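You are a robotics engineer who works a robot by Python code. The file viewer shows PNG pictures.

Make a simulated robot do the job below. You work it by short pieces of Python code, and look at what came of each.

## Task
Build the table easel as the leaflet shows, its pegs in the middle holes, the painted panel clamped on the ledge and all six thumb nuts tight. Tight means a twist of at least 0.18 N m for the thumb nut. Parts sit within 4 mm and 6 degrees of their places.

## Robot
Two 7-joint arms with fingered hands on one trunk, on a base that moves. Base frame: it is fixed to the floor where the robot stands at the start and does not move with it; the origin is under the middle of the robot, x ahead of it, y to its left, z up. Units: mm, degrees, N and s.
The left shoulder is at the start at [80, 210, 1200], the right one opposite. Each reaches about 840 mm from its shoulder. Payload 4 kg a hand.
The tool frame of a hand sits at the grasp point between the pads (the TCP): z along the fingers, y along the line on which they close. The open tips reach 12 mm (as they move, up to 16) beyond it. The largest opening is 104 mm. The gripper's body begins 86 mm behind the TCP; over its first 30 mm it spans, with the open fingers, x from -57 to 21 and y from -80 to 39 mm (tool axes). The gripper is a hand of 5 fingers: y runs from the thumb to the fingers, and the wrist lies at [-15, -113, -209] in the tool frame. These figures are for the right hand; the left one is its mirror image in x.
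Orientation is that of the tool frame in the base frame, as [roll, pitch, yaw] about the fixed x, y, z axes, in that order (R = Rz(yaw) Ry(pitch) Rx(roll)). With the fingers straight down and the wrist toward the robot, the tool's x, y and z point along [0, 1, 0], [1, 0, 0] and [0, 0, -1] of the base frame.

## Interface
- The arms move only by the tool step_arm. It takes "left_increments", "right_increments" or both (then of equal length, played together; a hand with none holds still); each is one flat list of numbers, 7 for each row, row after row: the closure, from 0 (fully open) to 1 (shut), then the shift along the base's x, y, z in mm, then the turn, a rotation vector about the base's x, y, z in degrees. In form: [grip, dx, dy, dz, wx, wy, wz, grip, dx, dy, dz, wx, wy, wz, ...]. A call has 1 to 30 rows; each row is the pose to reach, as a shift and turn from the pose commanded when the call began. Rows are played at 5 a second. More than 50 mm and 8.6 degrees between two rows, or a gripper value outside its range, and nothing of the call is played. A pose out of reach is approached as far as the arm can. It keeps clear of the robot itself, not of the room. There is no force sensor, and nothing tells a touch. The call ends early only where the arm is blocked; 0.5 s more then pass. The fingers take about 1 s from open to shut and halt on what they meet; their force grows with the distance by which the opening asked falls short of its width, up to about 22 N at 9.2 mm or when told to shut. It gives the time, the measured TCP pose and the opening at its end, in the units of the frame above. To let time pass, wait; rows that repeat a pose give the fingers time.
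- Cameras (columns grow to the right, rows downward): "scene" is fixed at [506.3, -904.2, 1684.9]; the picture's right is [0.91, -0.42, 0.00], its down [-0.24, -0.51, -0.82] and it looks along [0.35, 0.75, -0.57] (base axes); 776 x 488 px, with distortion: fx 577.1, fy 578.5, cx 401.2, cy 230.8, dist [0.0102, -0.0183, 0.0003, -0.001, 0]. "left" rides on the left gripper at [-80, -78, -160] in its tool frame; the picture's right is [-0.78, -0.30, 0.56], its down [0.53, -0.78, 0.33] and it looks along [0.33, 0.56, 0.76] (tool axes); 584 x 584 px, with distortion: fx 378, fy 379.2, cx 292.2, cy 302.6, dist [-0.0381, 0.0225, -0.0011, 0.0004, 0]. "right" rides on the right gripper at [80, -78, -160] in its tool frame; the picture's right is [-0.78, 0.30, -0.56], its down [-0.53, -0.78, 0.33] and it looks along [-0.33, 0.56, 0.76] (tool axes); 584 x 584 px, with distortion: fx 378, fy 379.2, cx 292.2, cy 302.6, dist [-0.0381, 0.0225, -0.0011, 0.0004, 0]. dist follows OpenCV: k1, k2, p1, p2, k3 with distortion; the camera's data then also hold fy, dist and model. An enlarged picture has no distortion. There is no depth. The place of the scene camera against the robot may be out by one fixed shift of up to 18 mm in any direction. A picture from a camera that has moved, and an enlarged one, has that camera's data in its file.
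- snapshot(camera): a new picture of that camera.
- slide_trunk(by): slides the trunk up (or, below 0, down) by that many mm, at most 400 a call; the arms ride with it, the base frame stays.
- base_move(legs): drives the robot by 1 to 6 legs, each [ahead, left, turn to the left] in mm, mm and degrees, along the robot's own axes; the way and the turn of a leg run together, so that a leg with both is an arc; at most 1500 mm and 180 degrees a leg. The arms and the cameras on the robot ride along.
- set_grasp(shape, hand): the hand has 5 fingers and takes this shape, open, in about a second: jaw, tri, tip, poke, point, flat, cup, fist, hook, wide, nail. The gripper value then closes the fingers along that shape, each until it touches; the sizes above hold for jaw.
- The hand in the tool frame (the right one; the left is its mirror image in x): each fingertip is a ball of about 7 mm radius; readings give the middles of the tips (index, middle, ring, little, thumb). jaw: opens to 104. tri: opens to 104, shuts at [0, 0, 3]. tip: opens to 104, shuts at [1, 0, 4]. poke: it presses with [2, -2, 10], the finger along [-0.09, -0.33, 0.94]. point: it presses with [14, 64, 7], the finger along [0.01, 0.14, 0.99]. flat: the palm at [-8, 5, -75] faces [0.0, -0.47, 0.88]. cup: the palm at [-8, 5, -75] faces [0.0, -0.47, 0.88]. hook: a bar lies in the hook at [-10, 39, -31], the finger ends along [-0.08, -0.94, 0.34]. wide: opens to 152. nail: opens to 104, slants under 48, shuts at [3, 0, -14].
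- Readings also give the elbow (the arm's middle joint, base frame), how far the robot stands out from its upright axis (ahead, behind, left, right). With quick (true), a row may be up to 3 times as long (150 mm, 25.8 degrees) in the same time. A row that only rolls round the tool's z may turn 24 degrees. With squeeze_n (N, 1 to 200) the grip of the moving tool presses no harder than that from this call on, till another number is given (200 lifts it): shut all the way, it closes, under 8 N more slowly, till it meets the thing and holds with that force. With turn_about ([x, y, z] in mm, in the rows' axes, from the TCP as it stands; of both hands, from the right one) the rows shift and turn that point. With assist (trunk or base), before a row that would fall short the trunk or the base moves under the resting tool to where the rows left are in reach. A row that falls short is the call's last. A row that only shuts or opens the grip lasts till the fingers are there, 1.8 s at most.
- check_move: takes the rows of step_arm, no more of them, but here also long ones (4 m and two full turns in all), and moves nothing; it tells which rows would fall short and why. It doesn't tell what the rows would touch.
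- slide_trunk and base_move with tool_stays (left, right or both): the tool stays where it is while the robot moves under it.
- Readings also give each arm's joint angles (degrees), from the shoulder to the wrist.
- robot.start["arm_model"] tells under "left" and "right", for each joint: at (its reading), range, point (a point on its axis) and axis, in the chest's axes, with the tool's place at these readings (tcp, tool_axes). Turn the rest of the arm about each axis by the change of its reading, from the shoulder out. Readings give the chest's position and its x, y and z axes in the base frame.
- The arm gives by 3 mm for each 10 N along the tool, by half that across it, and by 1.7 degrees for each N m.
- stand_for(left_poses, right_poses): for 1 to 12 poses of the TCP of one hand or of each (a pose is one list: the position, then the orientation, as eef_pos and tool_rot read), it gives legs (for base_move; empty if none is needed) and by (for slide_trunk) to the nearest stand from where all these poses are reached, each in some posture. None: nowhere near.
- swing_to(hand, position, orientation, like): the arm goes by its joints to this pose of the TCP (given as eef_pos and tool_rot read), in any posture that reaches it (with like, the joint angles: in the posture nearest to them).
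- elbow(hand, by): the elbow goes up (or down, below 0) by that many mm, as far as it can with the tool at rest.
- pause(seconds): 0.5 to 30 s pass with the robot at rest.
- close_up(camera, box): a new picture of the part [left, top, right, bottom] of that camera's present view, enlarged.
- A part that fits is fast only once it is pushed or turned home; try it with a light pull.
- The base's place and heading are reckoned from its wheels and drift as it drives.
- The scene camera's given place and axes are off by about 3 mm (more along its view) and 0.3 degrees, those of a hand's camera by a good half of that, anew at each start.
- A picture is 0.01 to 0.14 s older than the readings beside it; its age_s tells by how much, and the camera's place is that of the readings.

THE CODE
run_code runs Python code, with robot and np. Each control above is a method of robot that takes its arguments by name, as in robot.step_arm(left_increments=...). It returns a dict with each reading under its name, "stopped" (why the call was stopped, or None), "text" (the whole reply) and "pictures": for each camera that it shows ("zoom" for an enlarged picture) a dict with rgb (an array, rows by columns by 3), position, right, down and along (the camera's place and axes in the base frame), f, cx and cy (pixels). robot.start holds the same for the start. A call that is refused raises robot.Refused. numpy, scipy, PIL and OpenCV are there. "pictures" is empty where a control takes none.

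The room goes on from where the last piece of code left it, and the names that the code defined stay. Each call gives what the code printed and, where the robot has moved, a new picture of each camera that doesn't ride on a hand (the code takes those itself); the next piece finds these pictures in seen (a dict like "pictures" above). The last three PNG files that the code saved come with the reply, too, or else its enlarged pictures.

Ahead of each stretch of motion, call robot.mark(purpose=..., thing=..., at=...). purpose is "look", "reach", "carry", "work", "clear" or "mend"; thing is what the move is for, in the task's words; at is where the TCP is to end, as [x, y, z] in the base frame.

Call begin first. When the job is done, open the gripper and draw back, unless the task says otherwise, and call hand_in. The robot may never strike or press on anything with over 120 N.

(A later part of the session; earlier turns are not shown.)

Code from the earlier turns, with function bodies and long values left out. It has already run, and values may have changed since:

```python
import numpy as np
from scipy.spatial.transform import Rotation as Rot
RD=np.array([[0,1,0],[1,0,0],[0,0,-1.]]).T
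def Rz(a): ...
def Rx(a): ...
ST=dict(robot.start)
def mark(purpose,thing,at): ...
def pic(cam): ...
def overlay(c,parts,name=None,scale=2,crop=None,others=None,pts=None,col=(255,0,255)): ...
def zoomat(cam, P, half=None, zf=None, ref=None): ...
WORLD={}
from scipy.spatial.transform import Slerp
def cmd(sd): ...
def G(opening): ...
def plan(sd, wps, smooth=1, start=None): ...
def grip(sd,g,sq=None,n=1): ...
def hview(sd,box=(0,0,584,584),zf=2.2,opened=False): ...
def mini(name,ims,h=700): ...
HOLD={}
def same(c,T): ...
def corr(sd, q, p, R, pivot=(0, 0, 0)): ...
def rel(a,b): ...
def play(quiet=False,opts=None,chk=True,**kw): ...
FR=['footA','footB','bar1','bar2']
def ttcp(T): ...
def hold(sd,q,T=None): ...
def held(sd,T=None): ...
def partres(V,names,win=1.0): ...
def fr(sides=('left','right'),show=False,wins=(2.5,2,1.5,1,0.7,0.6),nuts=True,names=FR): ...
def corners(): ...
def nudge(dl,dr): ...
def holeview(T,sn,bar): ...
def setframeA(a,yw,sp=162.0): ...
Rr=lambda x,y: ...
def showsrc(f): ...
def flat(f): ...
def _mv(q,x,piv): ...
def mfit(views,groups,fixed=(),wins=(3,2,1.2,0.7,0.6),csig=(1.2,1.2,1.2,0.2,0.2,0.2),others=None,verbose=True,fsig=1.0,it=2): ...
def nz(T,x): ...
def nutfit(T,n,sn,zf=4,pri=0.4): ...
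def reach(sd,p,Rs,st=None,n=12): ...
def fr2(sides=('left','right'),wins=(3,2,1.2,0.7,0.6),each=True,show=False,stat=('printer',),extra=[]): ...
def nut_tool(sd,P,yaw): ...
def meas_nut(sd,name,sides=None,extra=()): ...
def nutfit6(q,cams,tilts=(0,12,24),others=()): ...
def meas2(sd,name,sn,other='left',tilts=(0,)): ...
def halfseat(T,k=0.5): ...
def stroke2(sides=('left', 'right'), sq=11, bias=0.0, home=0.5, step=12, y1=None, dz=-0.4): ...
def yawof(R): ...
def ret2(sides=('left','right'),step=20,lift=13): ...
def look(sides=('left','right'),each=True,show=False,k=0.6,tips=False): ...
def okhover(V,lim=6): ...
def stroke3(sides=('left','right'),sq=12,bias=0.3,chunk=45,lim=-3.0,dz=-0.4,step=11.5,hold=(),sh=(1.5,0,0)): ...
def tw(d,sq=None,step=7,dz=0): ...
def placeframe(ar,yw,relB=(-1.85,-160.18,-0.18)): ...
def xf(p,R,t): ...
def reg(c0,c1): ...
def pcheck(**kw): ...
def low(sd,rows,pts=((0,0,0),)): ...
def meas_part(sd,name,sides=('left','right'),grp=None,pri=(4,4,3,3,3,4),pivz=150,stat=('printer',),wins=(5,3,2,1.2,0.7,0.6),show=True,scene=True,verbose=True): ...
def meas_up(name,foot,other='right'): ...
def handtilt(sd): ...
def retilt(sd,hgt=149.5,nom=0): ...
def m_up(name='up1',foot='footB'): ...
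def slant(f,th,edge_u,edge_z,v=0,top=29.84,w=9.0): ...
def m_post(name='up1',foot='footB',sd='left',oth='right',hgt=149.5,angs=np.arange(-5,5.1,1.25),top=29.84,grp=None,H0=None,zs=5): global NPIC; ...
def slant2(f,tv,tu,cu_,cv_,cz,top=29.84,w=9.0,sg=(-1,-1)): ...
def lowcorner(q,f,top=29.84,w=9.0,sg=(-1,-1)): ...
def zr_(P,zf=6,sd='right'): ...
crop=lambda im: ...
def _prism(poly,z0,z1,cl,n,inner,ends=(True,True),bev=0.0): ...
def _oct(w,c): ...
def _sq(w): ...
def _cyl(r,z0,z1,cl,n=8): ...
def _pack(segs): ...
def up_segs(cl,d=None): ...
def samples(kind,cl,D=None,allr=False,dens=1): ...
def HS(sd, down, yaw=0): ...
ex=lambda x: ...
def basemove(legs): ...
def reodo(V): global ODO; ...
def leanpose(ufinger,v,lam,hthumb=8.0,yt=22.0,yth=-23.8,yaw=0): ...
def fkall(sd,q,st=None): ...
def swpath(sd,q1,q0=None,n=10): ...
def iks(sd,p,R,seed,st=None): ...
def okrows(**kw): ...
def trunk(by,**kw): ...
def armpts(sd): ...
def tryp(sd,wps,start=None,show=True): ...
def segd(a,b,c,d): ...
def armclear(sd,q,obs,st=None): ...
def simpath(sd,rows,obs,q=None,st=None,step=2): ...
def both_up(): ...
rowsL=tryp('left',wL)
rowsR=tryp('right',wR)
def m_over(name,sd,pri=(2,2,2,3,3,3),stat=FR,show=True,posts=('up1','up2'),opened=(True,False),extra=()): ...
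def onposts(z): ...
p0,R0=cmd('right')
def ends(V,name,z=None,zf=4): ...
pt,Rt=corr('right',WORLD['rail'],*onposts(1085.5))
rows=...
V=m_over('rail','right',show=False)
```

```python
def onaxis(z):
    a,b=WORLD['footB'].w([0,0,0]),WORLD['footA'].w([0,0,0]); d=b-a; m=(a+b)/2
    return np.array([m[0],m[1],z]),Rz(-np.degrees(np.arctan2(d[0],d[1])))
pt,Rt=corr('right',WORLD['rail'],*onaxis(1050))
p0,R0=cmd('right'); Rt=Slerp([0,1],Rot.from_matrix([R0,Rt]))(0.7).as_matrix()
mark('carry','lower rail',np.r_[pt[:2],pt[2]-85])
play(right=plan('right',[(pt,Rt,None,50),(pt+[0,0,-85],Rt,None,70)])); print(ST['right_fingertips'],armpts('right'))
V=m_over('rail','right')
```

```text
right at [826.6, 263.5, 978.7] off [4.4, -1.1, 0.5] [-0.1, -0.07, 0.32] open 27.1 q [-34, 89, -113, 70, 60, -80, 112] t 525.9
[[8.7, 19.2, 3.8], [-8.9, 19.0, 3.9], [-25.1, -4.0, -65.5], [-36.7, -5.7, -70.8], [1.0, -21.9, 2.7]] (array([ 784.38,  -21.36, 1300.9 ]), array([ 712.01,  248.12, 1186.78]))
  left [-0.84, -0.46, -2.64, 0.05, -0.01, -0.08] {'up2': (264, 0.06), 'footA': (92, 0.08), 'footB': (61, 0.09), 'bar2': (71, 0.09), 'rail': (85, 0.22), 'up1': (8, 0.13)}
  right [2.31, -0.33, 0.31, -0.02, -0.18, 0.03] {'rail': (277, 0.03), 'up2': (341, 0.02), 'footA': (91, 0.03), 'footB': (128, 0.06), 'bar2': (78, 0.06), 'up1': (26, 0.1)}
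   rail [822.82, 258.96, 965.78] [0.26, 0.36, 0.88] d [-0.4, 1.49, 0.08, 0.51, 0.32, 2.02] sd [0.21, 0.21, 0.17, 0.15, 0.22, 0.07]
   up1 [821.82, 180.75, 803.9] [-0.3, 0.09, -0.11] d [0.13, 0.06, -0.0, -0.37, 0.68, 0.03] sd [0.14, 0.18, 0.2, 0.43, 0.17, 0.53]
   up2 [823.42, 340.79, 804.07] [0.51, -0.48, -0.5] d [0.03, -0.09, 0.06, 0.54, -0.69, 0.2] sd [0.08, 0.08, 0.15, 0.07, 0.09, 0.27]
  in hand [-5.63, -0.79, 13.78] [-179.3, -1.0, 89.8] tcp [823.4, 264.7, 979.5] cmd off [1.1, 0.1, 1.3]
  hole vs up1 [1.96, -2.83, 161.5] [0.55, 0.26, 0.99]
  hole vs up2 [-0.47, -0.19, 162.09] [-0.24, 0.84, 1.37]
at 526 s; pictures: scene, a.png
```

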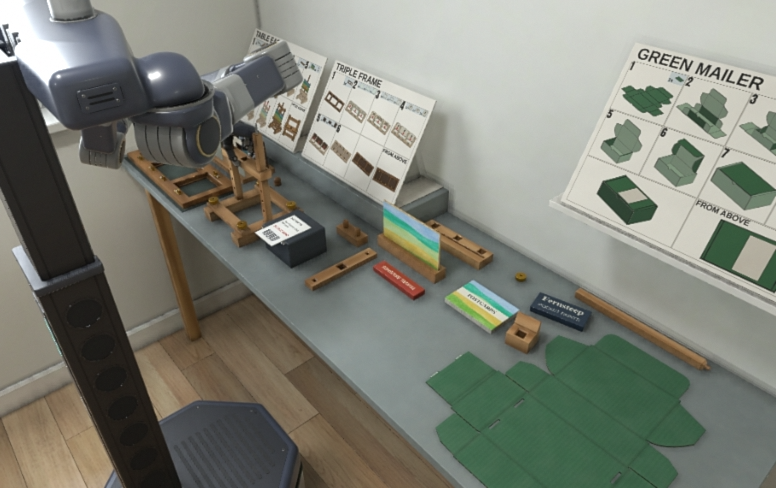

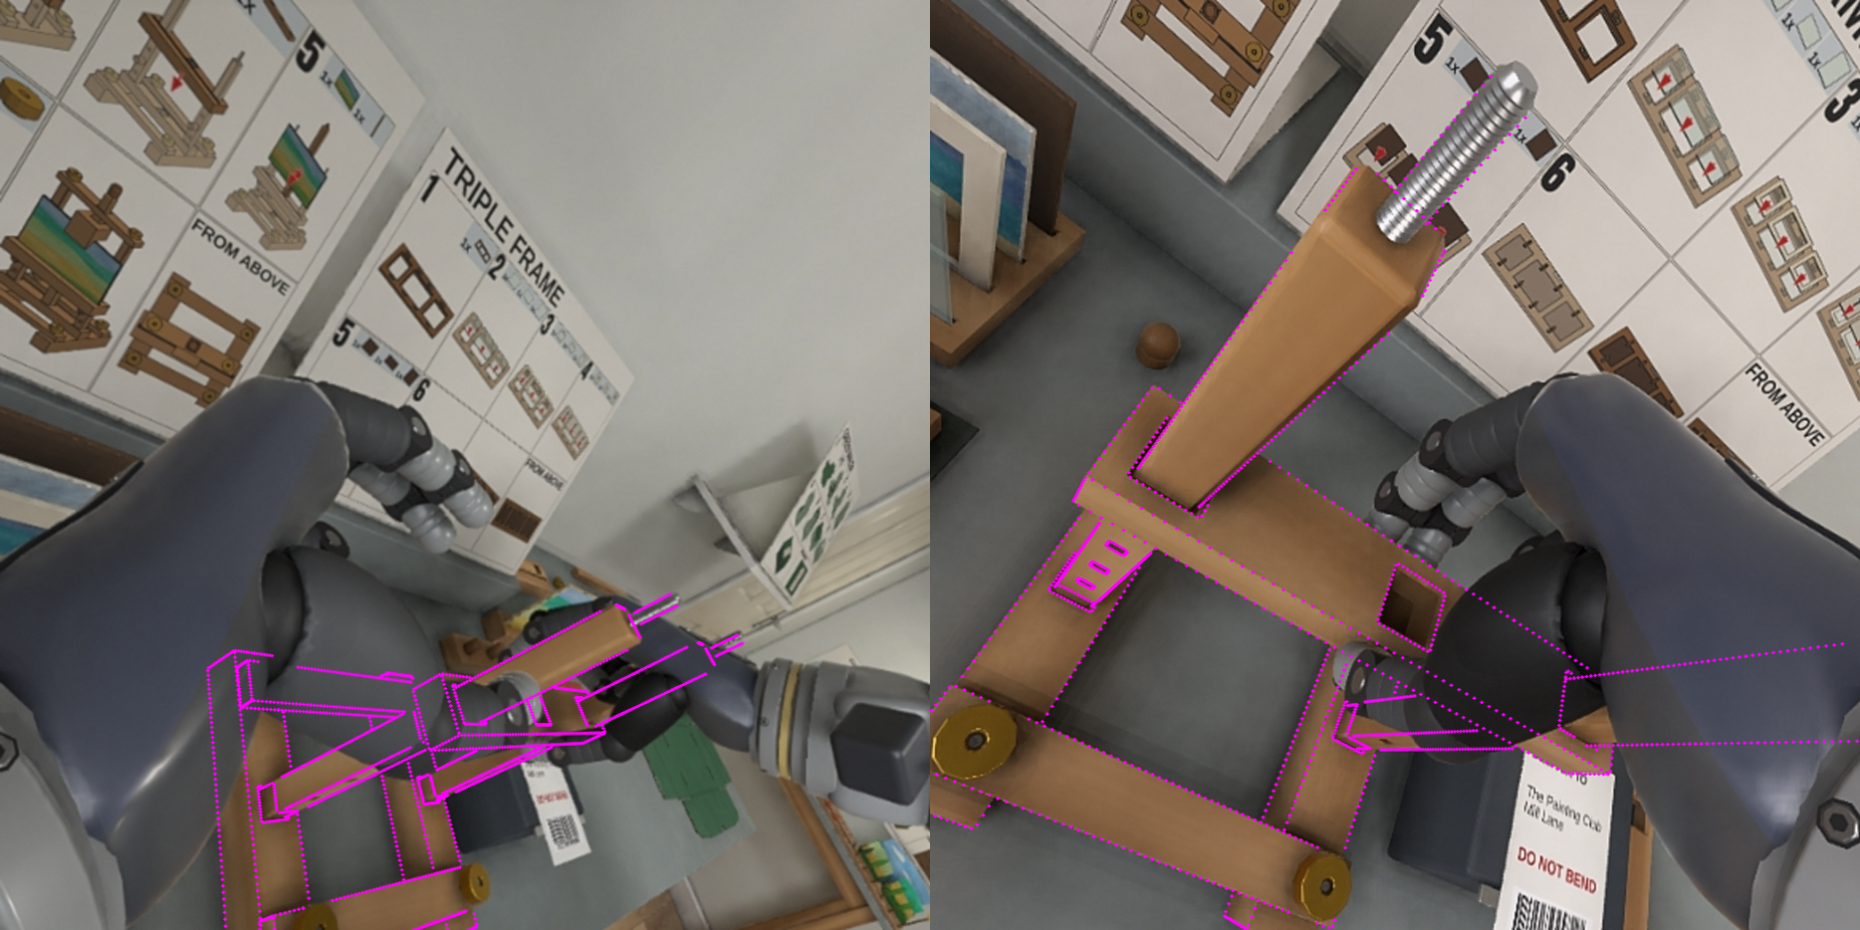

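```python
pt,Rt=corr('right',WORLD['rail'],*onaxis(960))
p0,R0=cmd('right'); Rt=Slerp([0,1],Rot.from_matrix([R0,Rt]))(0.75).as_matrix()
mark('carry','lower rail',np.r_[pt[:2],pt[2]-75])
play(right=plan('right',[(pt,Rt,None,25),(pt+[0,0,-15],Rt,None,25),(pt+[0,0,-75],Rt,None,65)])); print(ST['right_fingertips'],armpts('right'))
V=m_over('rail','right')
```

```text
right at [826.3, 265.0, 902.3] off [4.3, -1.4, 4.9] [0.09, -0.11, 0.17] open 27.6 q [-38, 79, -117, 60, 55, -73, 115] t 528.1
[[8.5, 19.1, 2.9], [-8.9, 19.2, 2.7], [-25.1, -4.0, -65.5], [-36.7, -5.7, -70.8], [-1.0, -22.0, 3.1]] (array([ 767.62,   -4.33, 1254.5 ]), array([ 710.24,  252.01, 1109.78]))
  left [-0.37, -0.86, -0.84, 0.11, -0.15, 0.02] {'up1': (109, 0.1), 'up2': (220, 0.09), 'rail': (69, 0.06), 'footA': (84, 0.1), 'footB': (48, 0.08), 'bar2': (74, 0.06)}
  right [2.29, 0.2, 0.04, 0.01, -0.07, 0.07] {'rail': (308, 0.04), 'up2': (283, 0.03), 'bar1': (32, 0.07), 'footA': (76, 0.02), 'footB': (48, 0.07), 'bar2': (67, 0.05), 'up1': (14, 0.11)}
   rail [822.33, 259.84, 891.47] [3.36, 0.88, -0.16] d [-0.1, 1.72, 2.21, 3.05, 0.68, -0.05] sd [0.11, 0.12, 0.15, 0.09, 0.2, 0.05]
   up1 [821.82, 180.92, 803.97] [0.58, -0.04, 0.24] d [-0.04, -0.03, 0.07, 0.87, -0.13, 0.35] sd [0.17, 0.2, 0.18, 0.34, 0.11, 0.41]
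   up2 [823.42, 340.98, 804.05] [0.9, -0.29, -0.41] d [0.05, 0.1, -0.02, 0.38, 0.19, 0.09] sd [0.09, 0.09, 0.15, 0.07, 0.08, 0.21]
  in hand [-5.9, -0.93, 11.61] [-176.2, -1.6, 89.7] tcp [823.1, 265.8, 903.0] cmd off [1.2, -0.6, 5.7]
  hole vs up1 [0.27, -0.33, 82.81] [2.78, 0.92, -0.41]
  hole vs up2 [-0.32, 0.37, 92.13] [2.46, 1.17, 0.23]
at 528 s; pictures: scene, a.png
```

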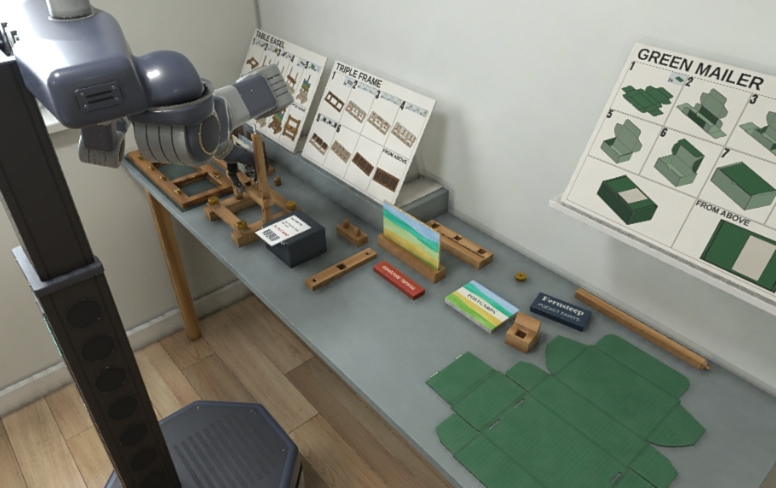

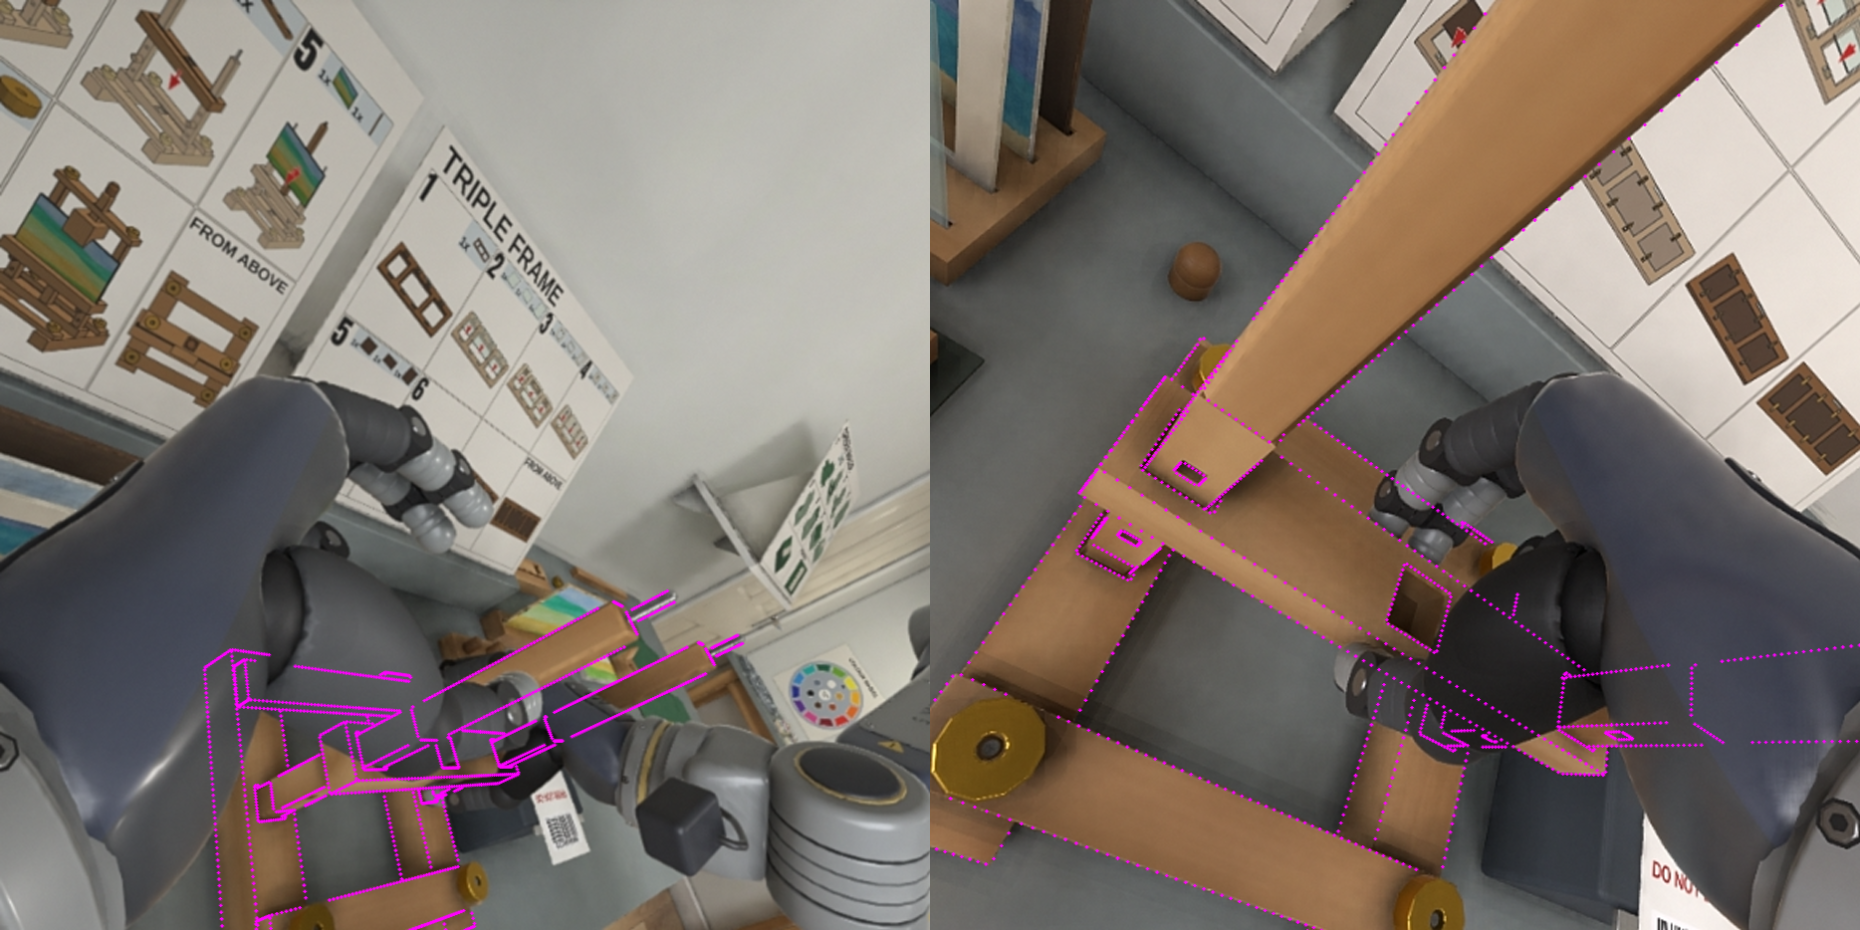

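```python
p0,R0=cmd('right'); q=WORLD['rail']
piv=q.w([0,80,10]); p1=p0+[0,0,5.5]
D=Rx(-2.2); p2=piv+D@(p1-piv)+[0,0.4,0.8]; R2=D@R0
mark('mend','lower rail',p2)
play(right=[(p0+[0,0,3],R0,1.0),(p1,R0,1.0),((p1+p2)/2,Rx(-1.1)@R0,1.0),(p2,R2,1.0)]); print(ST['right_fingertips'])
V=m_over('rail','right',show=False); ends(V,'rail')
```

```text
right at [825.0, 266.5, 903.8] off [3.1, -0.2, -2.7] [0.09, 0.12, 0.37] open 26.0 q [-39, 79, -116, 58, 56, -75, 112] t 529.2
[[8.3, 19.8, 3.3], [-9.1, 19.7, 3.5], [-25.1, -4.0, -65.5], [-36.7, -5.7, -70.8], [0.1, -21.8, 3.2]]
  left [-0.4, -0.87, 2.83, -0.3, -0.15, -0.09] {'up1': (101, 0.08), 'up2': (222, 0.09), 'rail': (71, 0.07), 'footA': (81, 0.09), 'footB': (44, 0.08), 'bar2': (69, 0.07)}
  right [-1.11, -0.61, -0.99, -0.08, 0.35, -0.29] {'rail': (305, 0.03), 'up2': (292, 0.03), 'bar1': (30, 0.11), 'footA': (80, 0.05), 'bar2': (69, 0.04), 'footB': (43, 0.07), 'up1': (29, 0.11)}
   rail [822.29, 259.85, 891.62] [3.24, 0.93, -0.24] d [0.28, 0.86, -1.1, 2.17, -0.2, -0.29] sd [0.11, 0.11, 0.15, 0.09, 0.2, 0.05]
   up1 [821.82, 181.03, 804.09] [1.11, 0.08, 0.03] d [0.03, -0.01, 0.11, 0.53, 0.12, -0.21] sd [0.17, 0.2, 0.17, 0.31, 0.11, 0.4]
   up2 [823.45, 340.96, 803.97] [0.85, -0.24, -0.29] d [0.04, -0.02, -0.08, -0.04, 0.04, 0.12] sd [0.09, 0.09, 0.15, 0.07, 0.08, 0.21]
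  in hand [-5.3, -0.73, 13.24] [-174.4, -1.5, 90.3] tcp [822.9, 265.7, 904.6] cmd off [0.9, -1.0, -1.8]
  hole vs up1 [-0.05, 0.34, 83.0] [2.14, 0.85, -0.28]
  hole vs up2 [-0.36, 0.36, 92.19] [2.39, 1.18, 0.03]
at 529 s; pictures: scene, a.png
```

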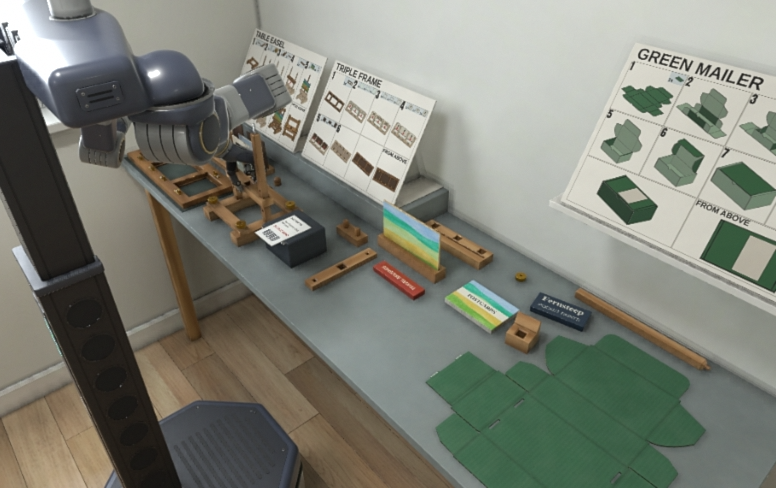

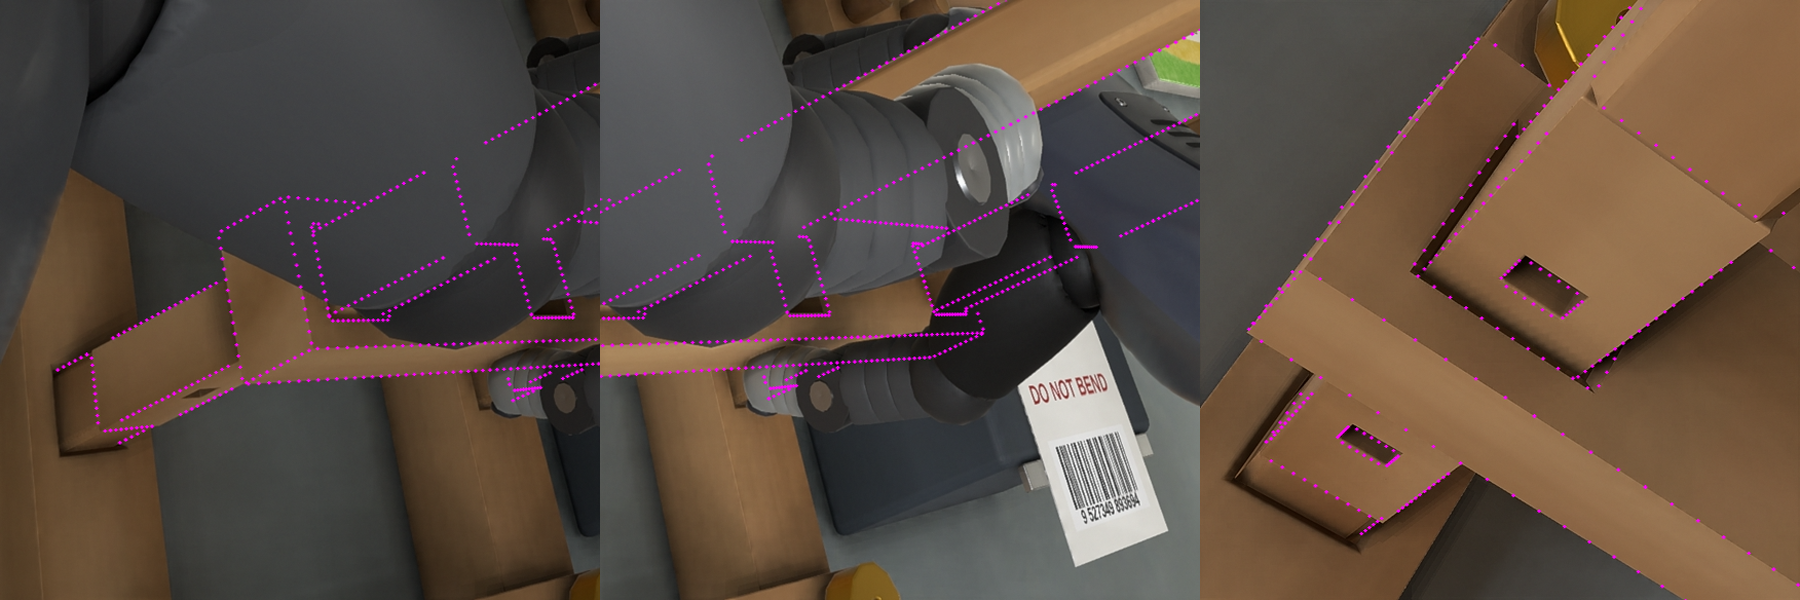

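```python
q=WORLD['rail']; RLg=Rz(q.yaw())@Rx(-55)@RD
pLg=q.w([0,88,11.5])-RLg[:,2]*3.5+RLg[:,1]*2.5
print(pLg)
halfseat(V[0],0.7)
wL=[(pLg-RLg[:,2]*75+[0,20,25],Rx(-62)@RD,G(52),150,35),(pLg-RLg[:,2]*28,RLg,None,90,30)]
rowsL=tryp('left',wL); tryp('left',wL+[(pLg,RLg,None,60),(pLg+[0,0,-66],RLg,None,60)])
simpath('left',rowsL,[([744,346,1065],[712,250,1110])],step=3)
p0,R0=cmd('right'); rowsR=plan('right',[(p0+[0,0.2,-1.5],Rx(1.5)@R0,None,20,10)])
mark('mend','lower rail',pLg)
play(left=rowsL,right=rowsR)
V=m_over('rail','right')
print(ttcp(V[0])[0],cmd('left')[0])
```

```text
[825.43 349.92 910.09]
10 every row is in reach
18 every row is in reach
0 [816.0, 457.0, 1063.0] q [82, 38, -31, 54, 104, -110, -6] e 0.0 elb [536.0, 416.0, 1055.0] clear 185
3 [824.0, 437.0, 996.0] q [85, 33, -36, 62, 90, -103, -19] e 0.0 elb [526.0, 399.0, 1044.0] clear 172
6 [826.0, 404.0, 954.0] q [87, 26, -40, 70, 81, -98, -23] e 0.0 elb [516.0, 364.0, 1026.0] clear 158
9 [826.0, 373.0, 926.0] q [89, 19, -42, 75, 75, -96, -26] e 0.0 elb [511.0, 331.0, 1015.0] clear 148
left at [827.7, 370.2, 927.4] off [2.2, -2.6, 1.3] [-0.2, -0.28, -0.22] open 50.5 q [89, 18, -42, 77, 75, -96, -25] t 531.5
right at [824.6, 266.2, 903.6] off [2.6, -0.7, -1.4] [-0.21, 0.2, 0.57] open 25.9 q [-38, 79, -116, 59, 55, -74, 113] t 531.5
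  left [-1.35, -1.59, 0.9, -0.26, -0.12, -0.18] {'up2': (316, 0.08), 'footA': (63, 0.1), 'bar1': (125, 0.1), 'rail': (331, 0.04), 'footB': (50, 0.06), 'bar2': (79, 0.07)}
  right [-0.44, 0.02, 0.97, 0.11, -0.17, -0.26] {'rail': (309, 0.04), 'up2': (283, 0.02), 'bar1': (30, 0.09), 'footA': (77, 0.04), 'bar2': (69, 0.04), 'footB': (43, 0.11), 'up1': (24, 0.08)}
   rail [822.17, 259.85, 891.69] [3.16, 0.89, -0.24] d [0.32, -0.37, -0.66, -1.19, -0.11, 0.14] sd [0.1, 0.11, 0.13, 0.09, 0.16, 0.05]
   up1 [821.8, 181.09, 804.12] [1.48, 0.16, -0.11] d [-0.0, -0.03, 0.03, 0.37, 0.09, -0.14] sd [0.2, 0.2, 0.2, 0.35, 0.17, 0.49]
   up2 [823.59, 340.91, 803.93] [0.86, -0.36, -0.43] d [0.12, -0.05, -0.04, 0.01, -0.11, -0.14] sd [0.1, 0.09, 0.16, 0.07, 0.08, 0.2]
  in hand [-5.03, -0.5, 13.06] [-175.4, -1.3, 90.4] tcp [822.6, 265.2, 904.6] cmd off [0.6, -1.7, -0.4]
  hole vs up1 [-0.28, 0.82, 83.15] [1.68, 0.72, -0.16]
  hole vs up2 [-0.43, 0.42, 92.19] [2.3, 1.25, 0.17]
[825.85 369.85 927.36] [825.53 372.85 926.15]
at 532 s; pictures: scene, a.png
```

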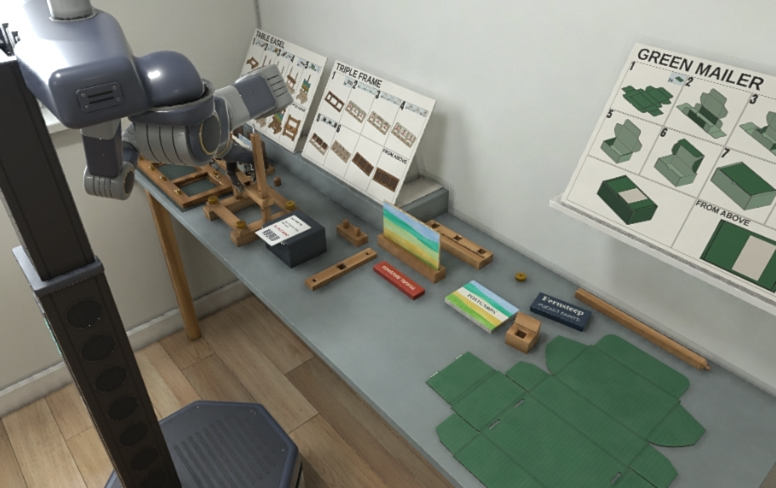

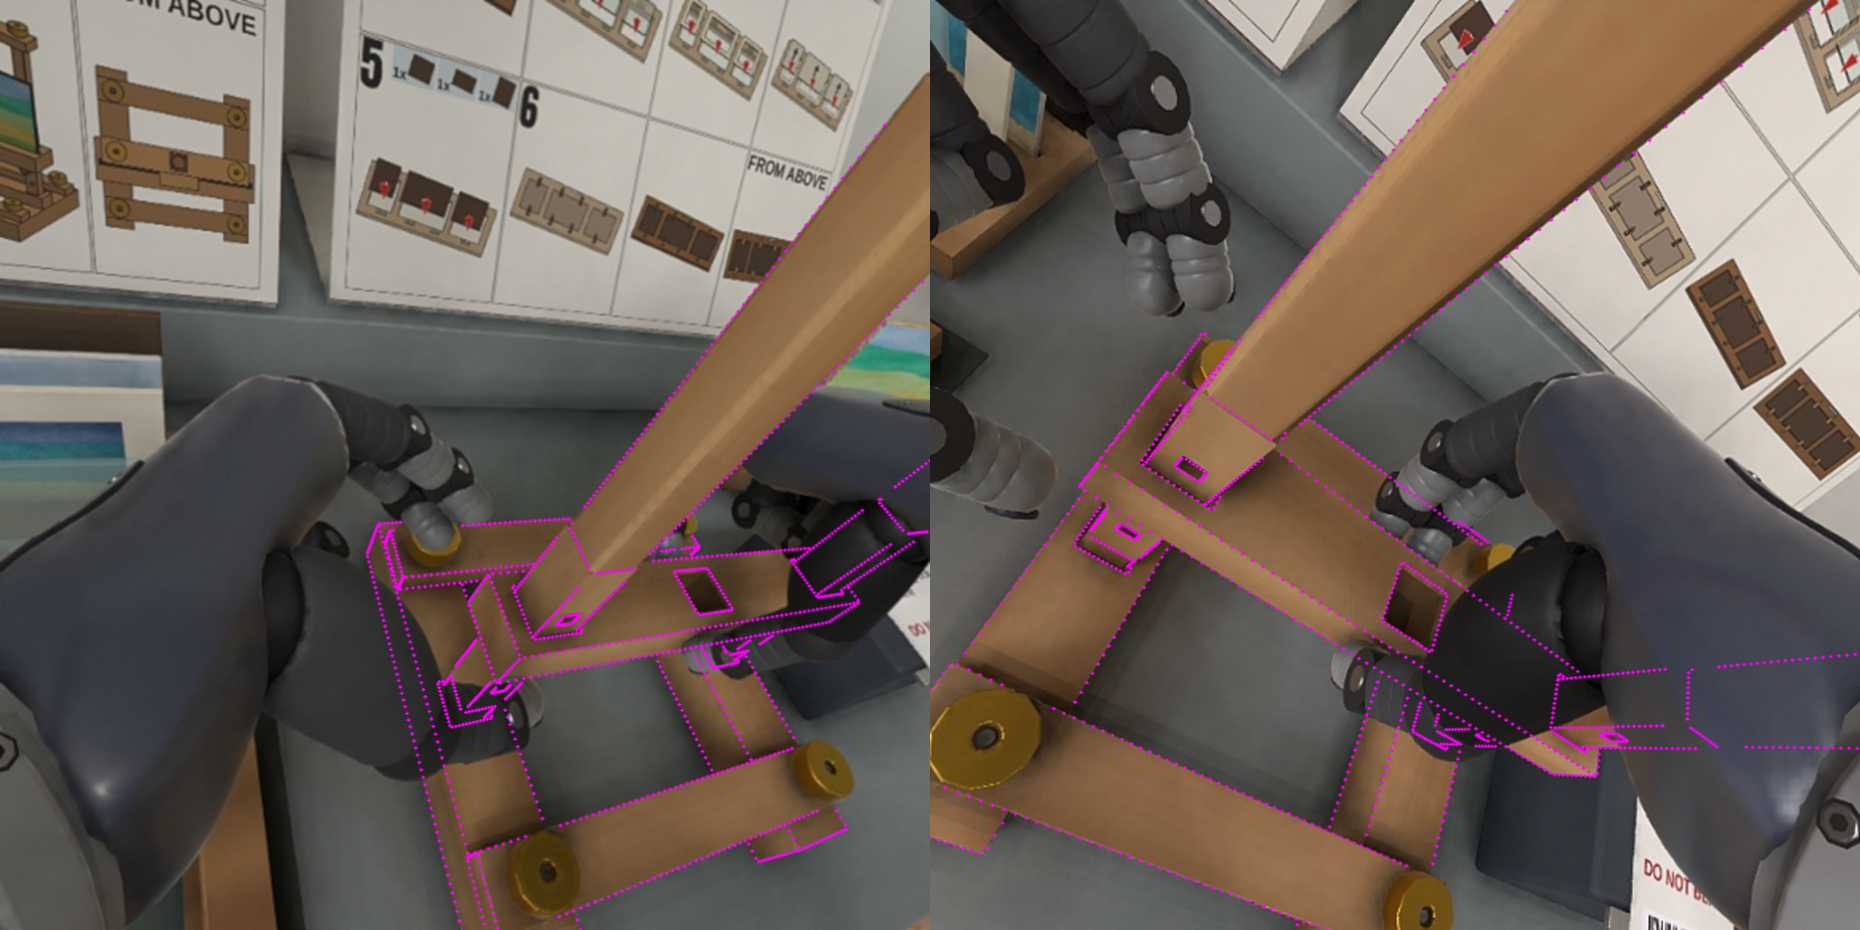

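```python
halfseat(V[0],0.9); halfseat(V[1],0.5)
q=WORLD['rail']; pLg=q.w([0,88,11.5])-RLg[:,2]*3.5+RLg[:,1]*1.2
mark('mend','lower rail',pLg)
play(left=plan('left',[(pLg,RLg,G(46),55)]))
grip('left',1.0,14)
pl,Rl=cmd('left'); pr,Rr=cmd('right')
mark('work','lower rail',pl+[0,0,-10])
play(left=[(pl+[0,0.2*k,-2.5*k],Rl,1.0) for k in(1,2,3,4)],right=[(pr+[0,0.2*k,-1.2*k],Rx(0.2*k)@Rr,1.0) for k in(1,2,3,4)])
print(ST['left_fingertips'],ST['right_fingertips'])
def m_two(name,sd='right',show=True):
    TL=hview('left',opened=True); TR=hview('right')
    held(sd,TR)
    grp=[([name],(2,2,3,4,3,3))]+[([u],(.2,.2,.2,.6,.6,.6),WORLD[u].w([0,0,13])) for u in ('up1','up2')]
    V=mfit([TL,TR],grp,fixed=FR,csig=(2,2,2,.25,.25,.25),wins=(7,5,3,2,1.2,.7,.6))
    hold(sd,WORLD[name],V[1]); q=WORLD[name]
    print('left tcp',ttcp(V[0])[0].round(1),'cmd',cmd('left')[0].round(1),'on part',((ttcp(V[0])[0]-q.p)@q.R).round(1))
    if show:
        ps=[WORLD[n] for n in [name,'up1','up2']+FR]
        mini('a.png',[overlay(same(pic('left'),V[0]),ps,scale=1.6),overlay(same(pic('right'),V[1]),ps,scale=1.6)],h=930)
    return V
HOLD['right']=HOLD['right'][:3]+(Rot.from_euler('xyz',[-178.5,-1,90.2],degrees=True).as_matrix(),)
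V=m_two('rail')
```

```text
left at [824.0, 351.7, 907.2] off [-0.0, 1.8, -2.8] [0.2, 0.29, -0.24] open 44.8 q [90, 14, -42, 78, 72, -95, -27] t 532.7
left at [824.3, 351.6, 907.2] off [0.3, 1.7, -2.8] [0.2, 0.29, -0.24] open 27.3 q [90, 14, -42, 78, 72, -95, -27] t 534.2
  tips [[-8.8, 19.6, 5.0], [9.6, 19.1, 3.7], [23.7, -7.3, -60.7], [35.8, -6.8, -66.3], [-0.6, -23.1, 2.8]]
left at [824.7, 351.5, 900.0] off [0.7, 0.7, -0.0] [0.2, 0.29, -0.24] open 27.0 q [90, 14, -42, 76, 72, -94, -29] t 535.4
right at [824.3, 266.4, 898.6] off [2.0, -0.5, -1.4] [0.08, -0.14, -0.06] open 25.9 q [-38, 79, -116, 59, 54, -74, 115] t 535.4
[[-8.8, 19.6, 5.0], [8.8, 18.9, 3.9], [24.2, -5.1, -64.8], [36.6, -5.5, -69.6], [-0.1, -22.4, 2.8]] [[8.8, 19.1, 3.5], [-9.1, 19.7, 3.5], [-25.1, -4.0, -65.5], [-36.7, -5.7, -70.8], [0.1, -21.8, 3.2]]
  left [-1.43, -0.51, 2.01, -0.11, -0.12, -0.17] {'up2': (285, 0.04), 'footA': (27, 0.06), 'bar1': (53, 0.23), 'rail': (325, 0.03), 'footB': (62, 0.05), 'up1': (4, 0.51), 'bar2': (77, 0.06)}
  right [-1.02, 0.18, 1.13, 0.01, -0.12, -0.36] {'rail': (291, 0.03), 'up2': (217, 0.02), 'bar1': (53, 0.06), 'footA': (55, 0.03), 'footB': (47, 0.08), 'bar2': (67, 0.05), 'up1': (14, 0.06)}
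   rail [822.37, 259.99, 886.85] [1.15, 0.92, 0.02] d [0.54, -1.44, -0.72, 0.05, 0.46, 0.51] sd [0.1, 0.12, 0.14, 0.11, 0.16, 0.06]
   up1 [821.72, 181.06, 804.15] [1.41, 0.71, -0.26] d [0.04, -0.01, 0.03, -0.07, 0.55, -0.15] sd [0.2, 0.2, 0.19, 0.51, 0.25, 0.53]
   up2 [823.66, 340.7, 803.83] [0.33, -0.55, -0.47] d [0.03, -0.09, -0.1, -0.53, -0.19, -0.04] sd [0.12, 0.11, 0.16, 0.07, 0.09, 0.26]
  in hand [-5.57, -0.67, 12.84] [-178.3, -1.5, 90.0] tcp [822.9, 265.7, 899.6] cmd off [0.6, -1.2, -0.4]
left tcp [824.7 351.3 900. ] cmd [824.  350.7 900. ] on part [ 2.2 91.5 11.3]
at 536 s; pictures: scene, a.png
```

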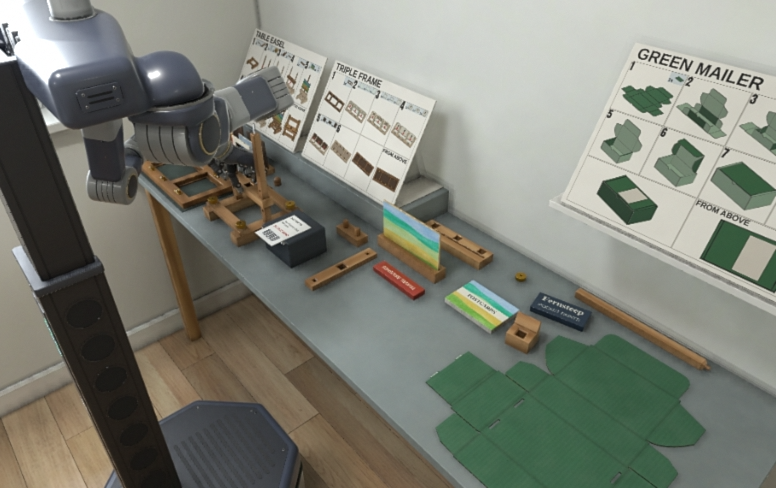

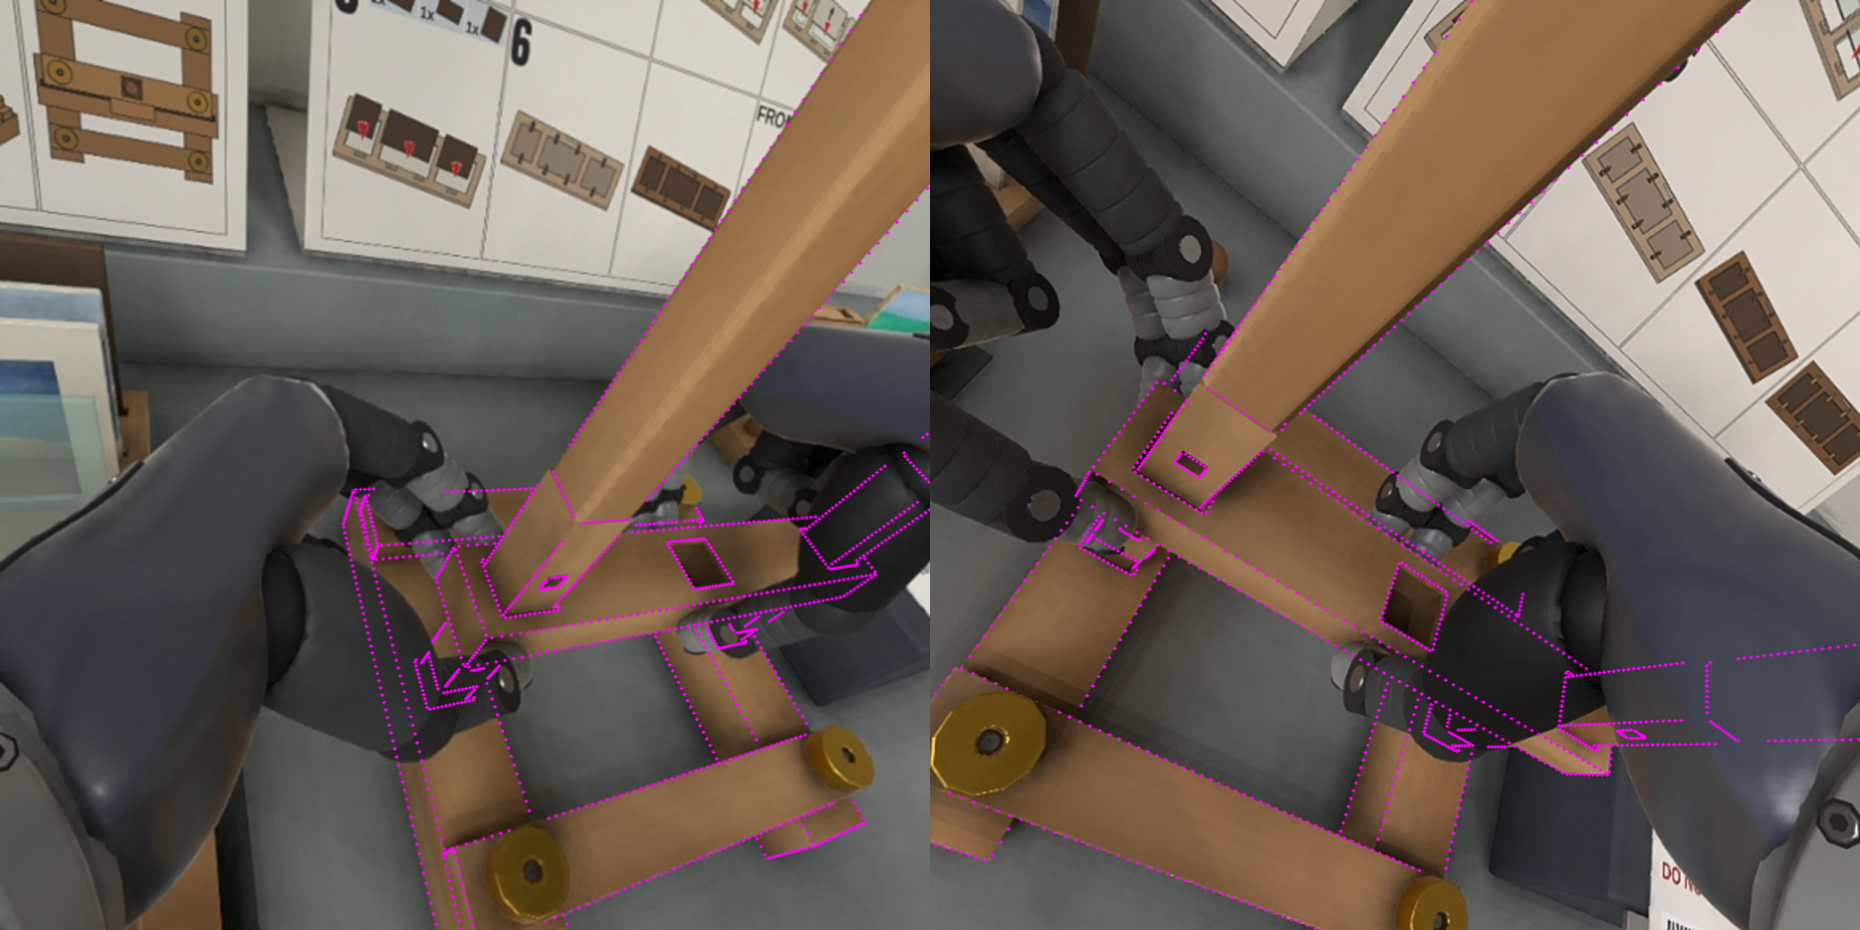

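```python
pl,Rl=cmd('left'); pr,Rr=cmd('right')
mark('carry','lower rail',pr+[0,0,-49])
n=7; ts=np.array([.08,.22,.39,.56,.73,.89,1.0])
rl=[(pl+np.array([0.4,0.6,-1.8])*min(1,(k+1)/2)+[0,0,-49*t],Rl,1.0) for k,t in enumerate(ts)]
rr=[(pr+np.array([0.0,0.6,0])*min(1,(k+1)/2)+[0,0,-49*t],Rr,1.0) for k,t in enumerate(ts)]
play(left=rl,right=rr)
print(ST['left_fingertips'],ST['right_fingertips'],armpts('right'))
V=m_two('rail')
```

```text
left at [825.6, 352.4, 848.4] off [1.2, 1.0, -0.8] [0.2, 0.29, -0.24] open 27.0 q [87, 15, -42, 66, 72, -90, -37] t 538.1
right at [825.6, 267.6, 848.7] off [3.3, 0.1, -2.3] [-0.02, -0.04, -0.16] open 26.0 q [-41, 73, -118, 52, 53, -69, 115] t 538.1
[[-8.8, 19.6, 5.0], [8.8, 18.9, 3.9], [24.2, -5.1, -64.8], [36.6, -5.5, -69.6], [-0.1, -22.4, 2.8]] [[8.8, 19.1, 3.5], [-8.0, 19.1, 3.4], [-25.1, -4.0, -65.5], [-36.7, -5.7, -70.8], [-0.5, -23.4, 3.1]] (array([ 755.92,    2.9 , 1220.2 ]), array([ 710.33,  255.14, 1056.63]))
  left [-0.83, -1.45, 1.86, -0.11, -0.16, -0.22] {'up2': (364, 0.04), 'bar1': (43, 0.04), 'footA': (46, 0.27), 'rail': (304, 0.03), 'footB': (30, 0.06), 'bar2': (63, 0.04)}
  right [-0.54, -0.84, -0.53, -0.04, -0.14, -0.2] {'rail': (289, 0.04), 'up2': (253, 0.03), 'bar1': (90, 0.04), 'footA': (25, 0.02), 'bar2': (60, 0.07), 'footB': (41, 0.06), 'up1': (29, 0.05)}
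   rail [822.5, 260.23, 838.29] [-1.12, 0.54, -0.31] d [-0.64, -0.97, 1.0, -2.4, -0.36, 0.04] sd [0.08, 0.1, 0.13, 0.11, 0.17, 0.06]
   up1 [821.72, 181.05, 804.15] [1.39, 0.67, -0.27] d [-0.01, -0.0, -0.0, -0.03, -0.04, -0.01] sd [0.19, 0.19, 0.19, 0.44, 0.27, 0.51]
   up2 [823.57, 340.47, 804.05] [-0.08, -0.24, -0.76] d [-0.02, -0.13, 0.23, -0.4, 0.31, -0.29] sd [0.1, 0.1, 0.14, 0.08, 0.09, 0.23]
  in hand [-5.85, -0.89, 12.64] [179.4, -1.1, 90.2] tcp [823.3, 266.2, 850.9] cmd off [1.0, -1.3, -0.1]
left tcp [825.2 351.7 848. ] cmd [824.4 351.3 849.2] on part [ 2.1 91.2 11.5]
at 538 s; pictures: scene, a.png
```

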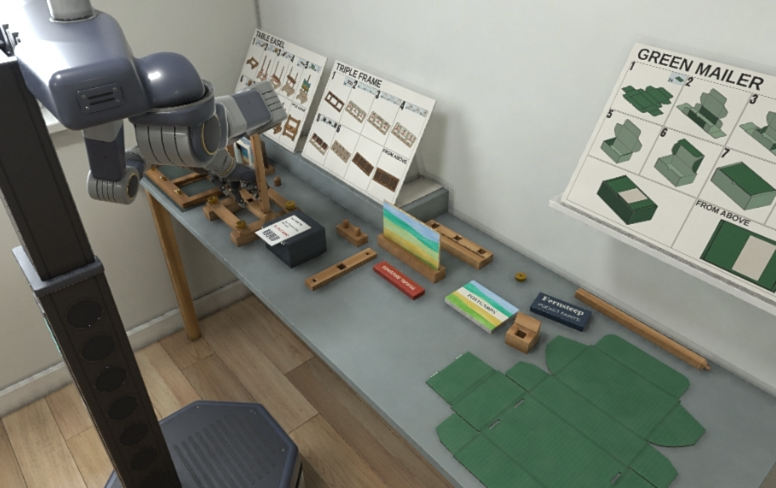

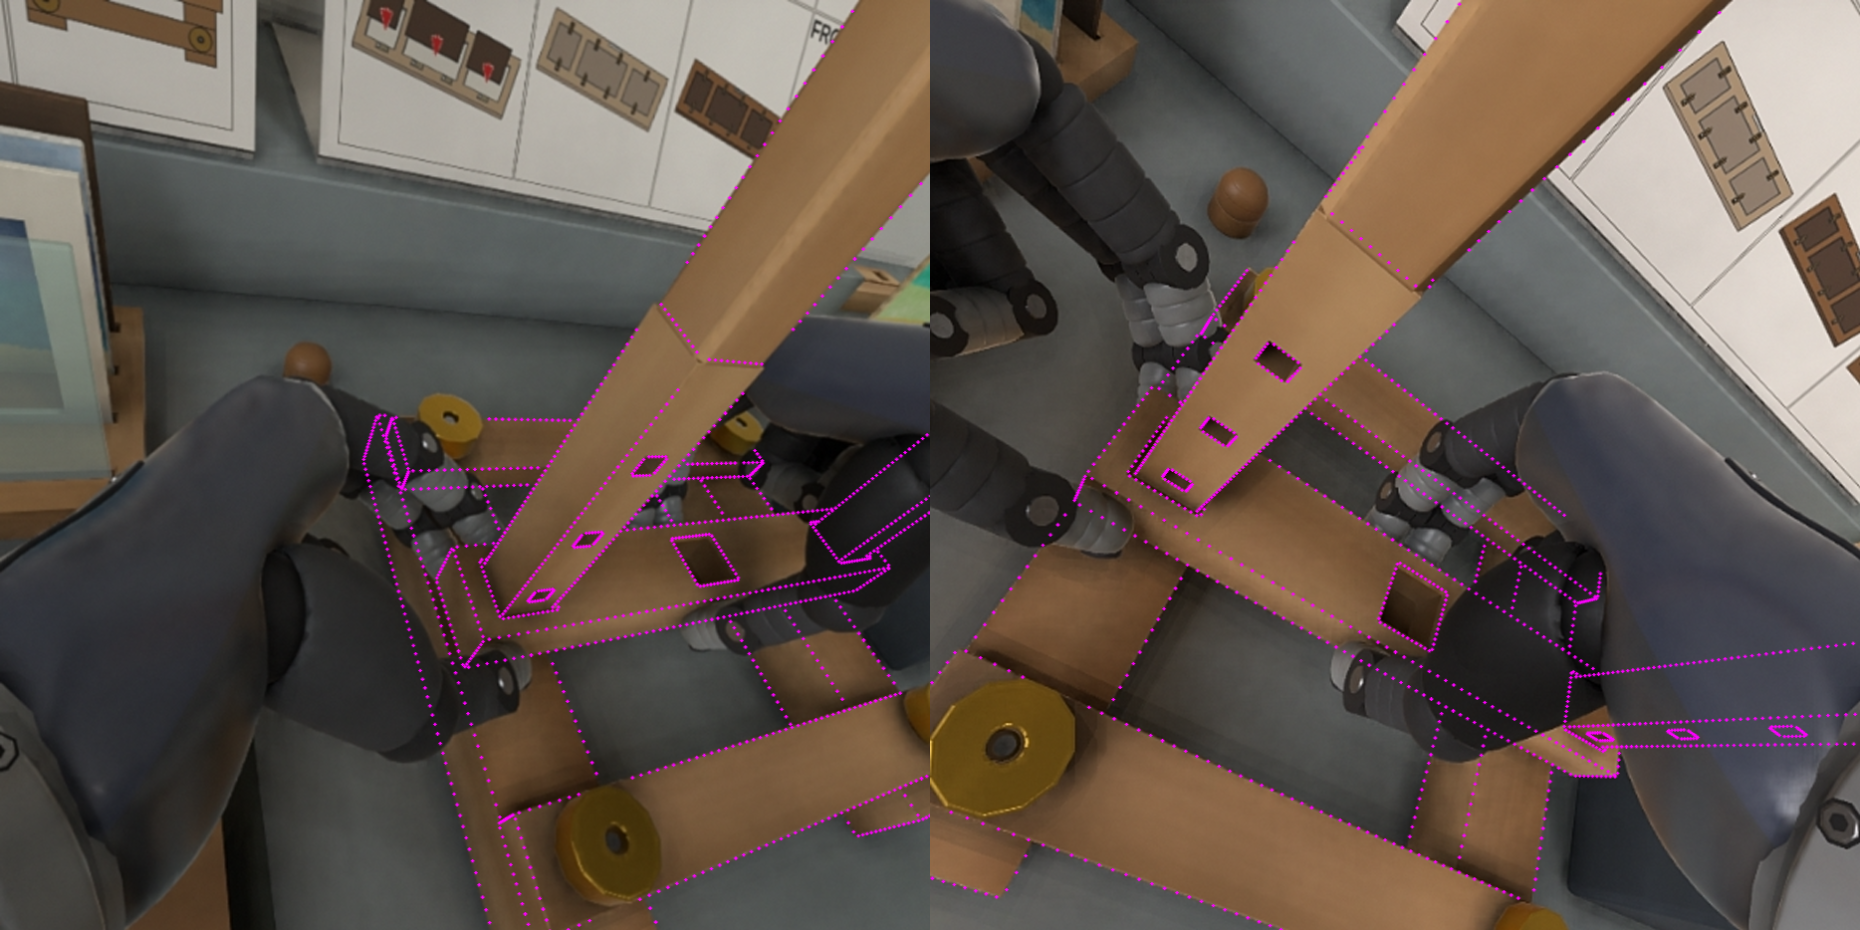

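```python
pl,Rl=cmd('left'); pr,Rr=cmd('right')
mark('work','lower rail',pr+[0,0,-11])
rl=[(pl+[0,0,1],Rl,G(40)),(pl+[0,0,2],Rl,G(46)),(pl-Rl[:,2]*8,Rl,G(48)),(pl-Rl[:,2]*18,Rl,G(48)),(pl-Rl[:,2]*26,Rl,G(48)),(pl-Rl[:,2]*30,Rl,G(48))]
rr=[(pr+[-0.3,0.3,-d],Rx(0.4)@Rr,1.0) for d in (0,0,3,6,9,11)]
play(left=rl,right=rr); print(ST['right_fingertips'])
V=m_two('rail')
print(rel(WORLD['footA'],WORLD['up2']),rel(WORLD['footB'],WORLD['up1']))
```

```text
left at [826.1, 377.2, 864.8] off [1.6, 1.3, -1.6] [0.2, 0.29, -0.24] open 47.7 q [88, 19, -43, 64, 75, -91, -36] t 539.8
right at [824.5, 268.7, 841.7] off [2.5, 0.9, 1.7] [0.48, 0.05, -0.16] open 26.4 q [-42, 72, -119, 50, 53, -67, 116] t 539.8
[[8.8, 19.1, 3.5], [-8.0, 19.1, 3.4], [-25.1, -4.0, -65.5], [-36.7, -5.7, -70.8], [-0.5, -23.4, 3.1]]
  left [-0.76, 0.5, 2.07, -0.05, -0.05, -0.14] {'up2': (405, 0.05), 'rail': (342, 0.05), 'footA': (76, 0.1), 'bar1': (58, 0.03), 'footB': (33, 0.09), 'bar2': (73, 0.05)}
  right [-2.19, -0.39, 0.67, -0.03, -0.09, -0.15] {'rail': (272, 0.04), 'up2': (256, 0.03), 'footA': (41, 0.04), 'bar1': (113, 0.06), 'bar2': (59, 0.08), 'footB': (42, 0.08), 'up1': (10, 0.02)}
   rail [822.62, 260.86, 829.81] [-0.12, 0.19, -0.6] d [-0.23, -2.17, -0.1, 0.18, -0.52, -0.08] sd [0.08, 0.09, 0.13, 0.09, 0.17, 0.05]
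   up1 [821.72, 181.05, 804.15] [1.35, 0.76, -0.33] d [0.02, 0.01, -0.0, -0.04, 0.09, -0.05] sd [0.18, 0.2, 0.2, 0.57, 0.37, 0.55]
   up2 [823.43, 340.6, 804.28] [-0.14, 0.07, -0.94] d [-0.08, 0.14, 0.23, -0.05, 0.32, -0.19] sd [0.09, 0.1, 0.13, 0.08, 0.09, 0.22]
  in hand [-5.76, -1.04, 12.23] [179.7, -0.6, 90.5] tcp [823.6, 266.6, 842.1] cmd off [1.6, -1.2, 2.1]
left tcp [824.9 375.1 865.5] cmd [824.5 375.9 866.4] on part [  1.  114.2  35.9]
([0.22, -0.18, 4.33], [-0.14, 0.07, -0.95]) ([-0.02, 0.4, 4.2], [1.35, 0.76, -0.04])
at 540 s; pictures: scene, a.png
```

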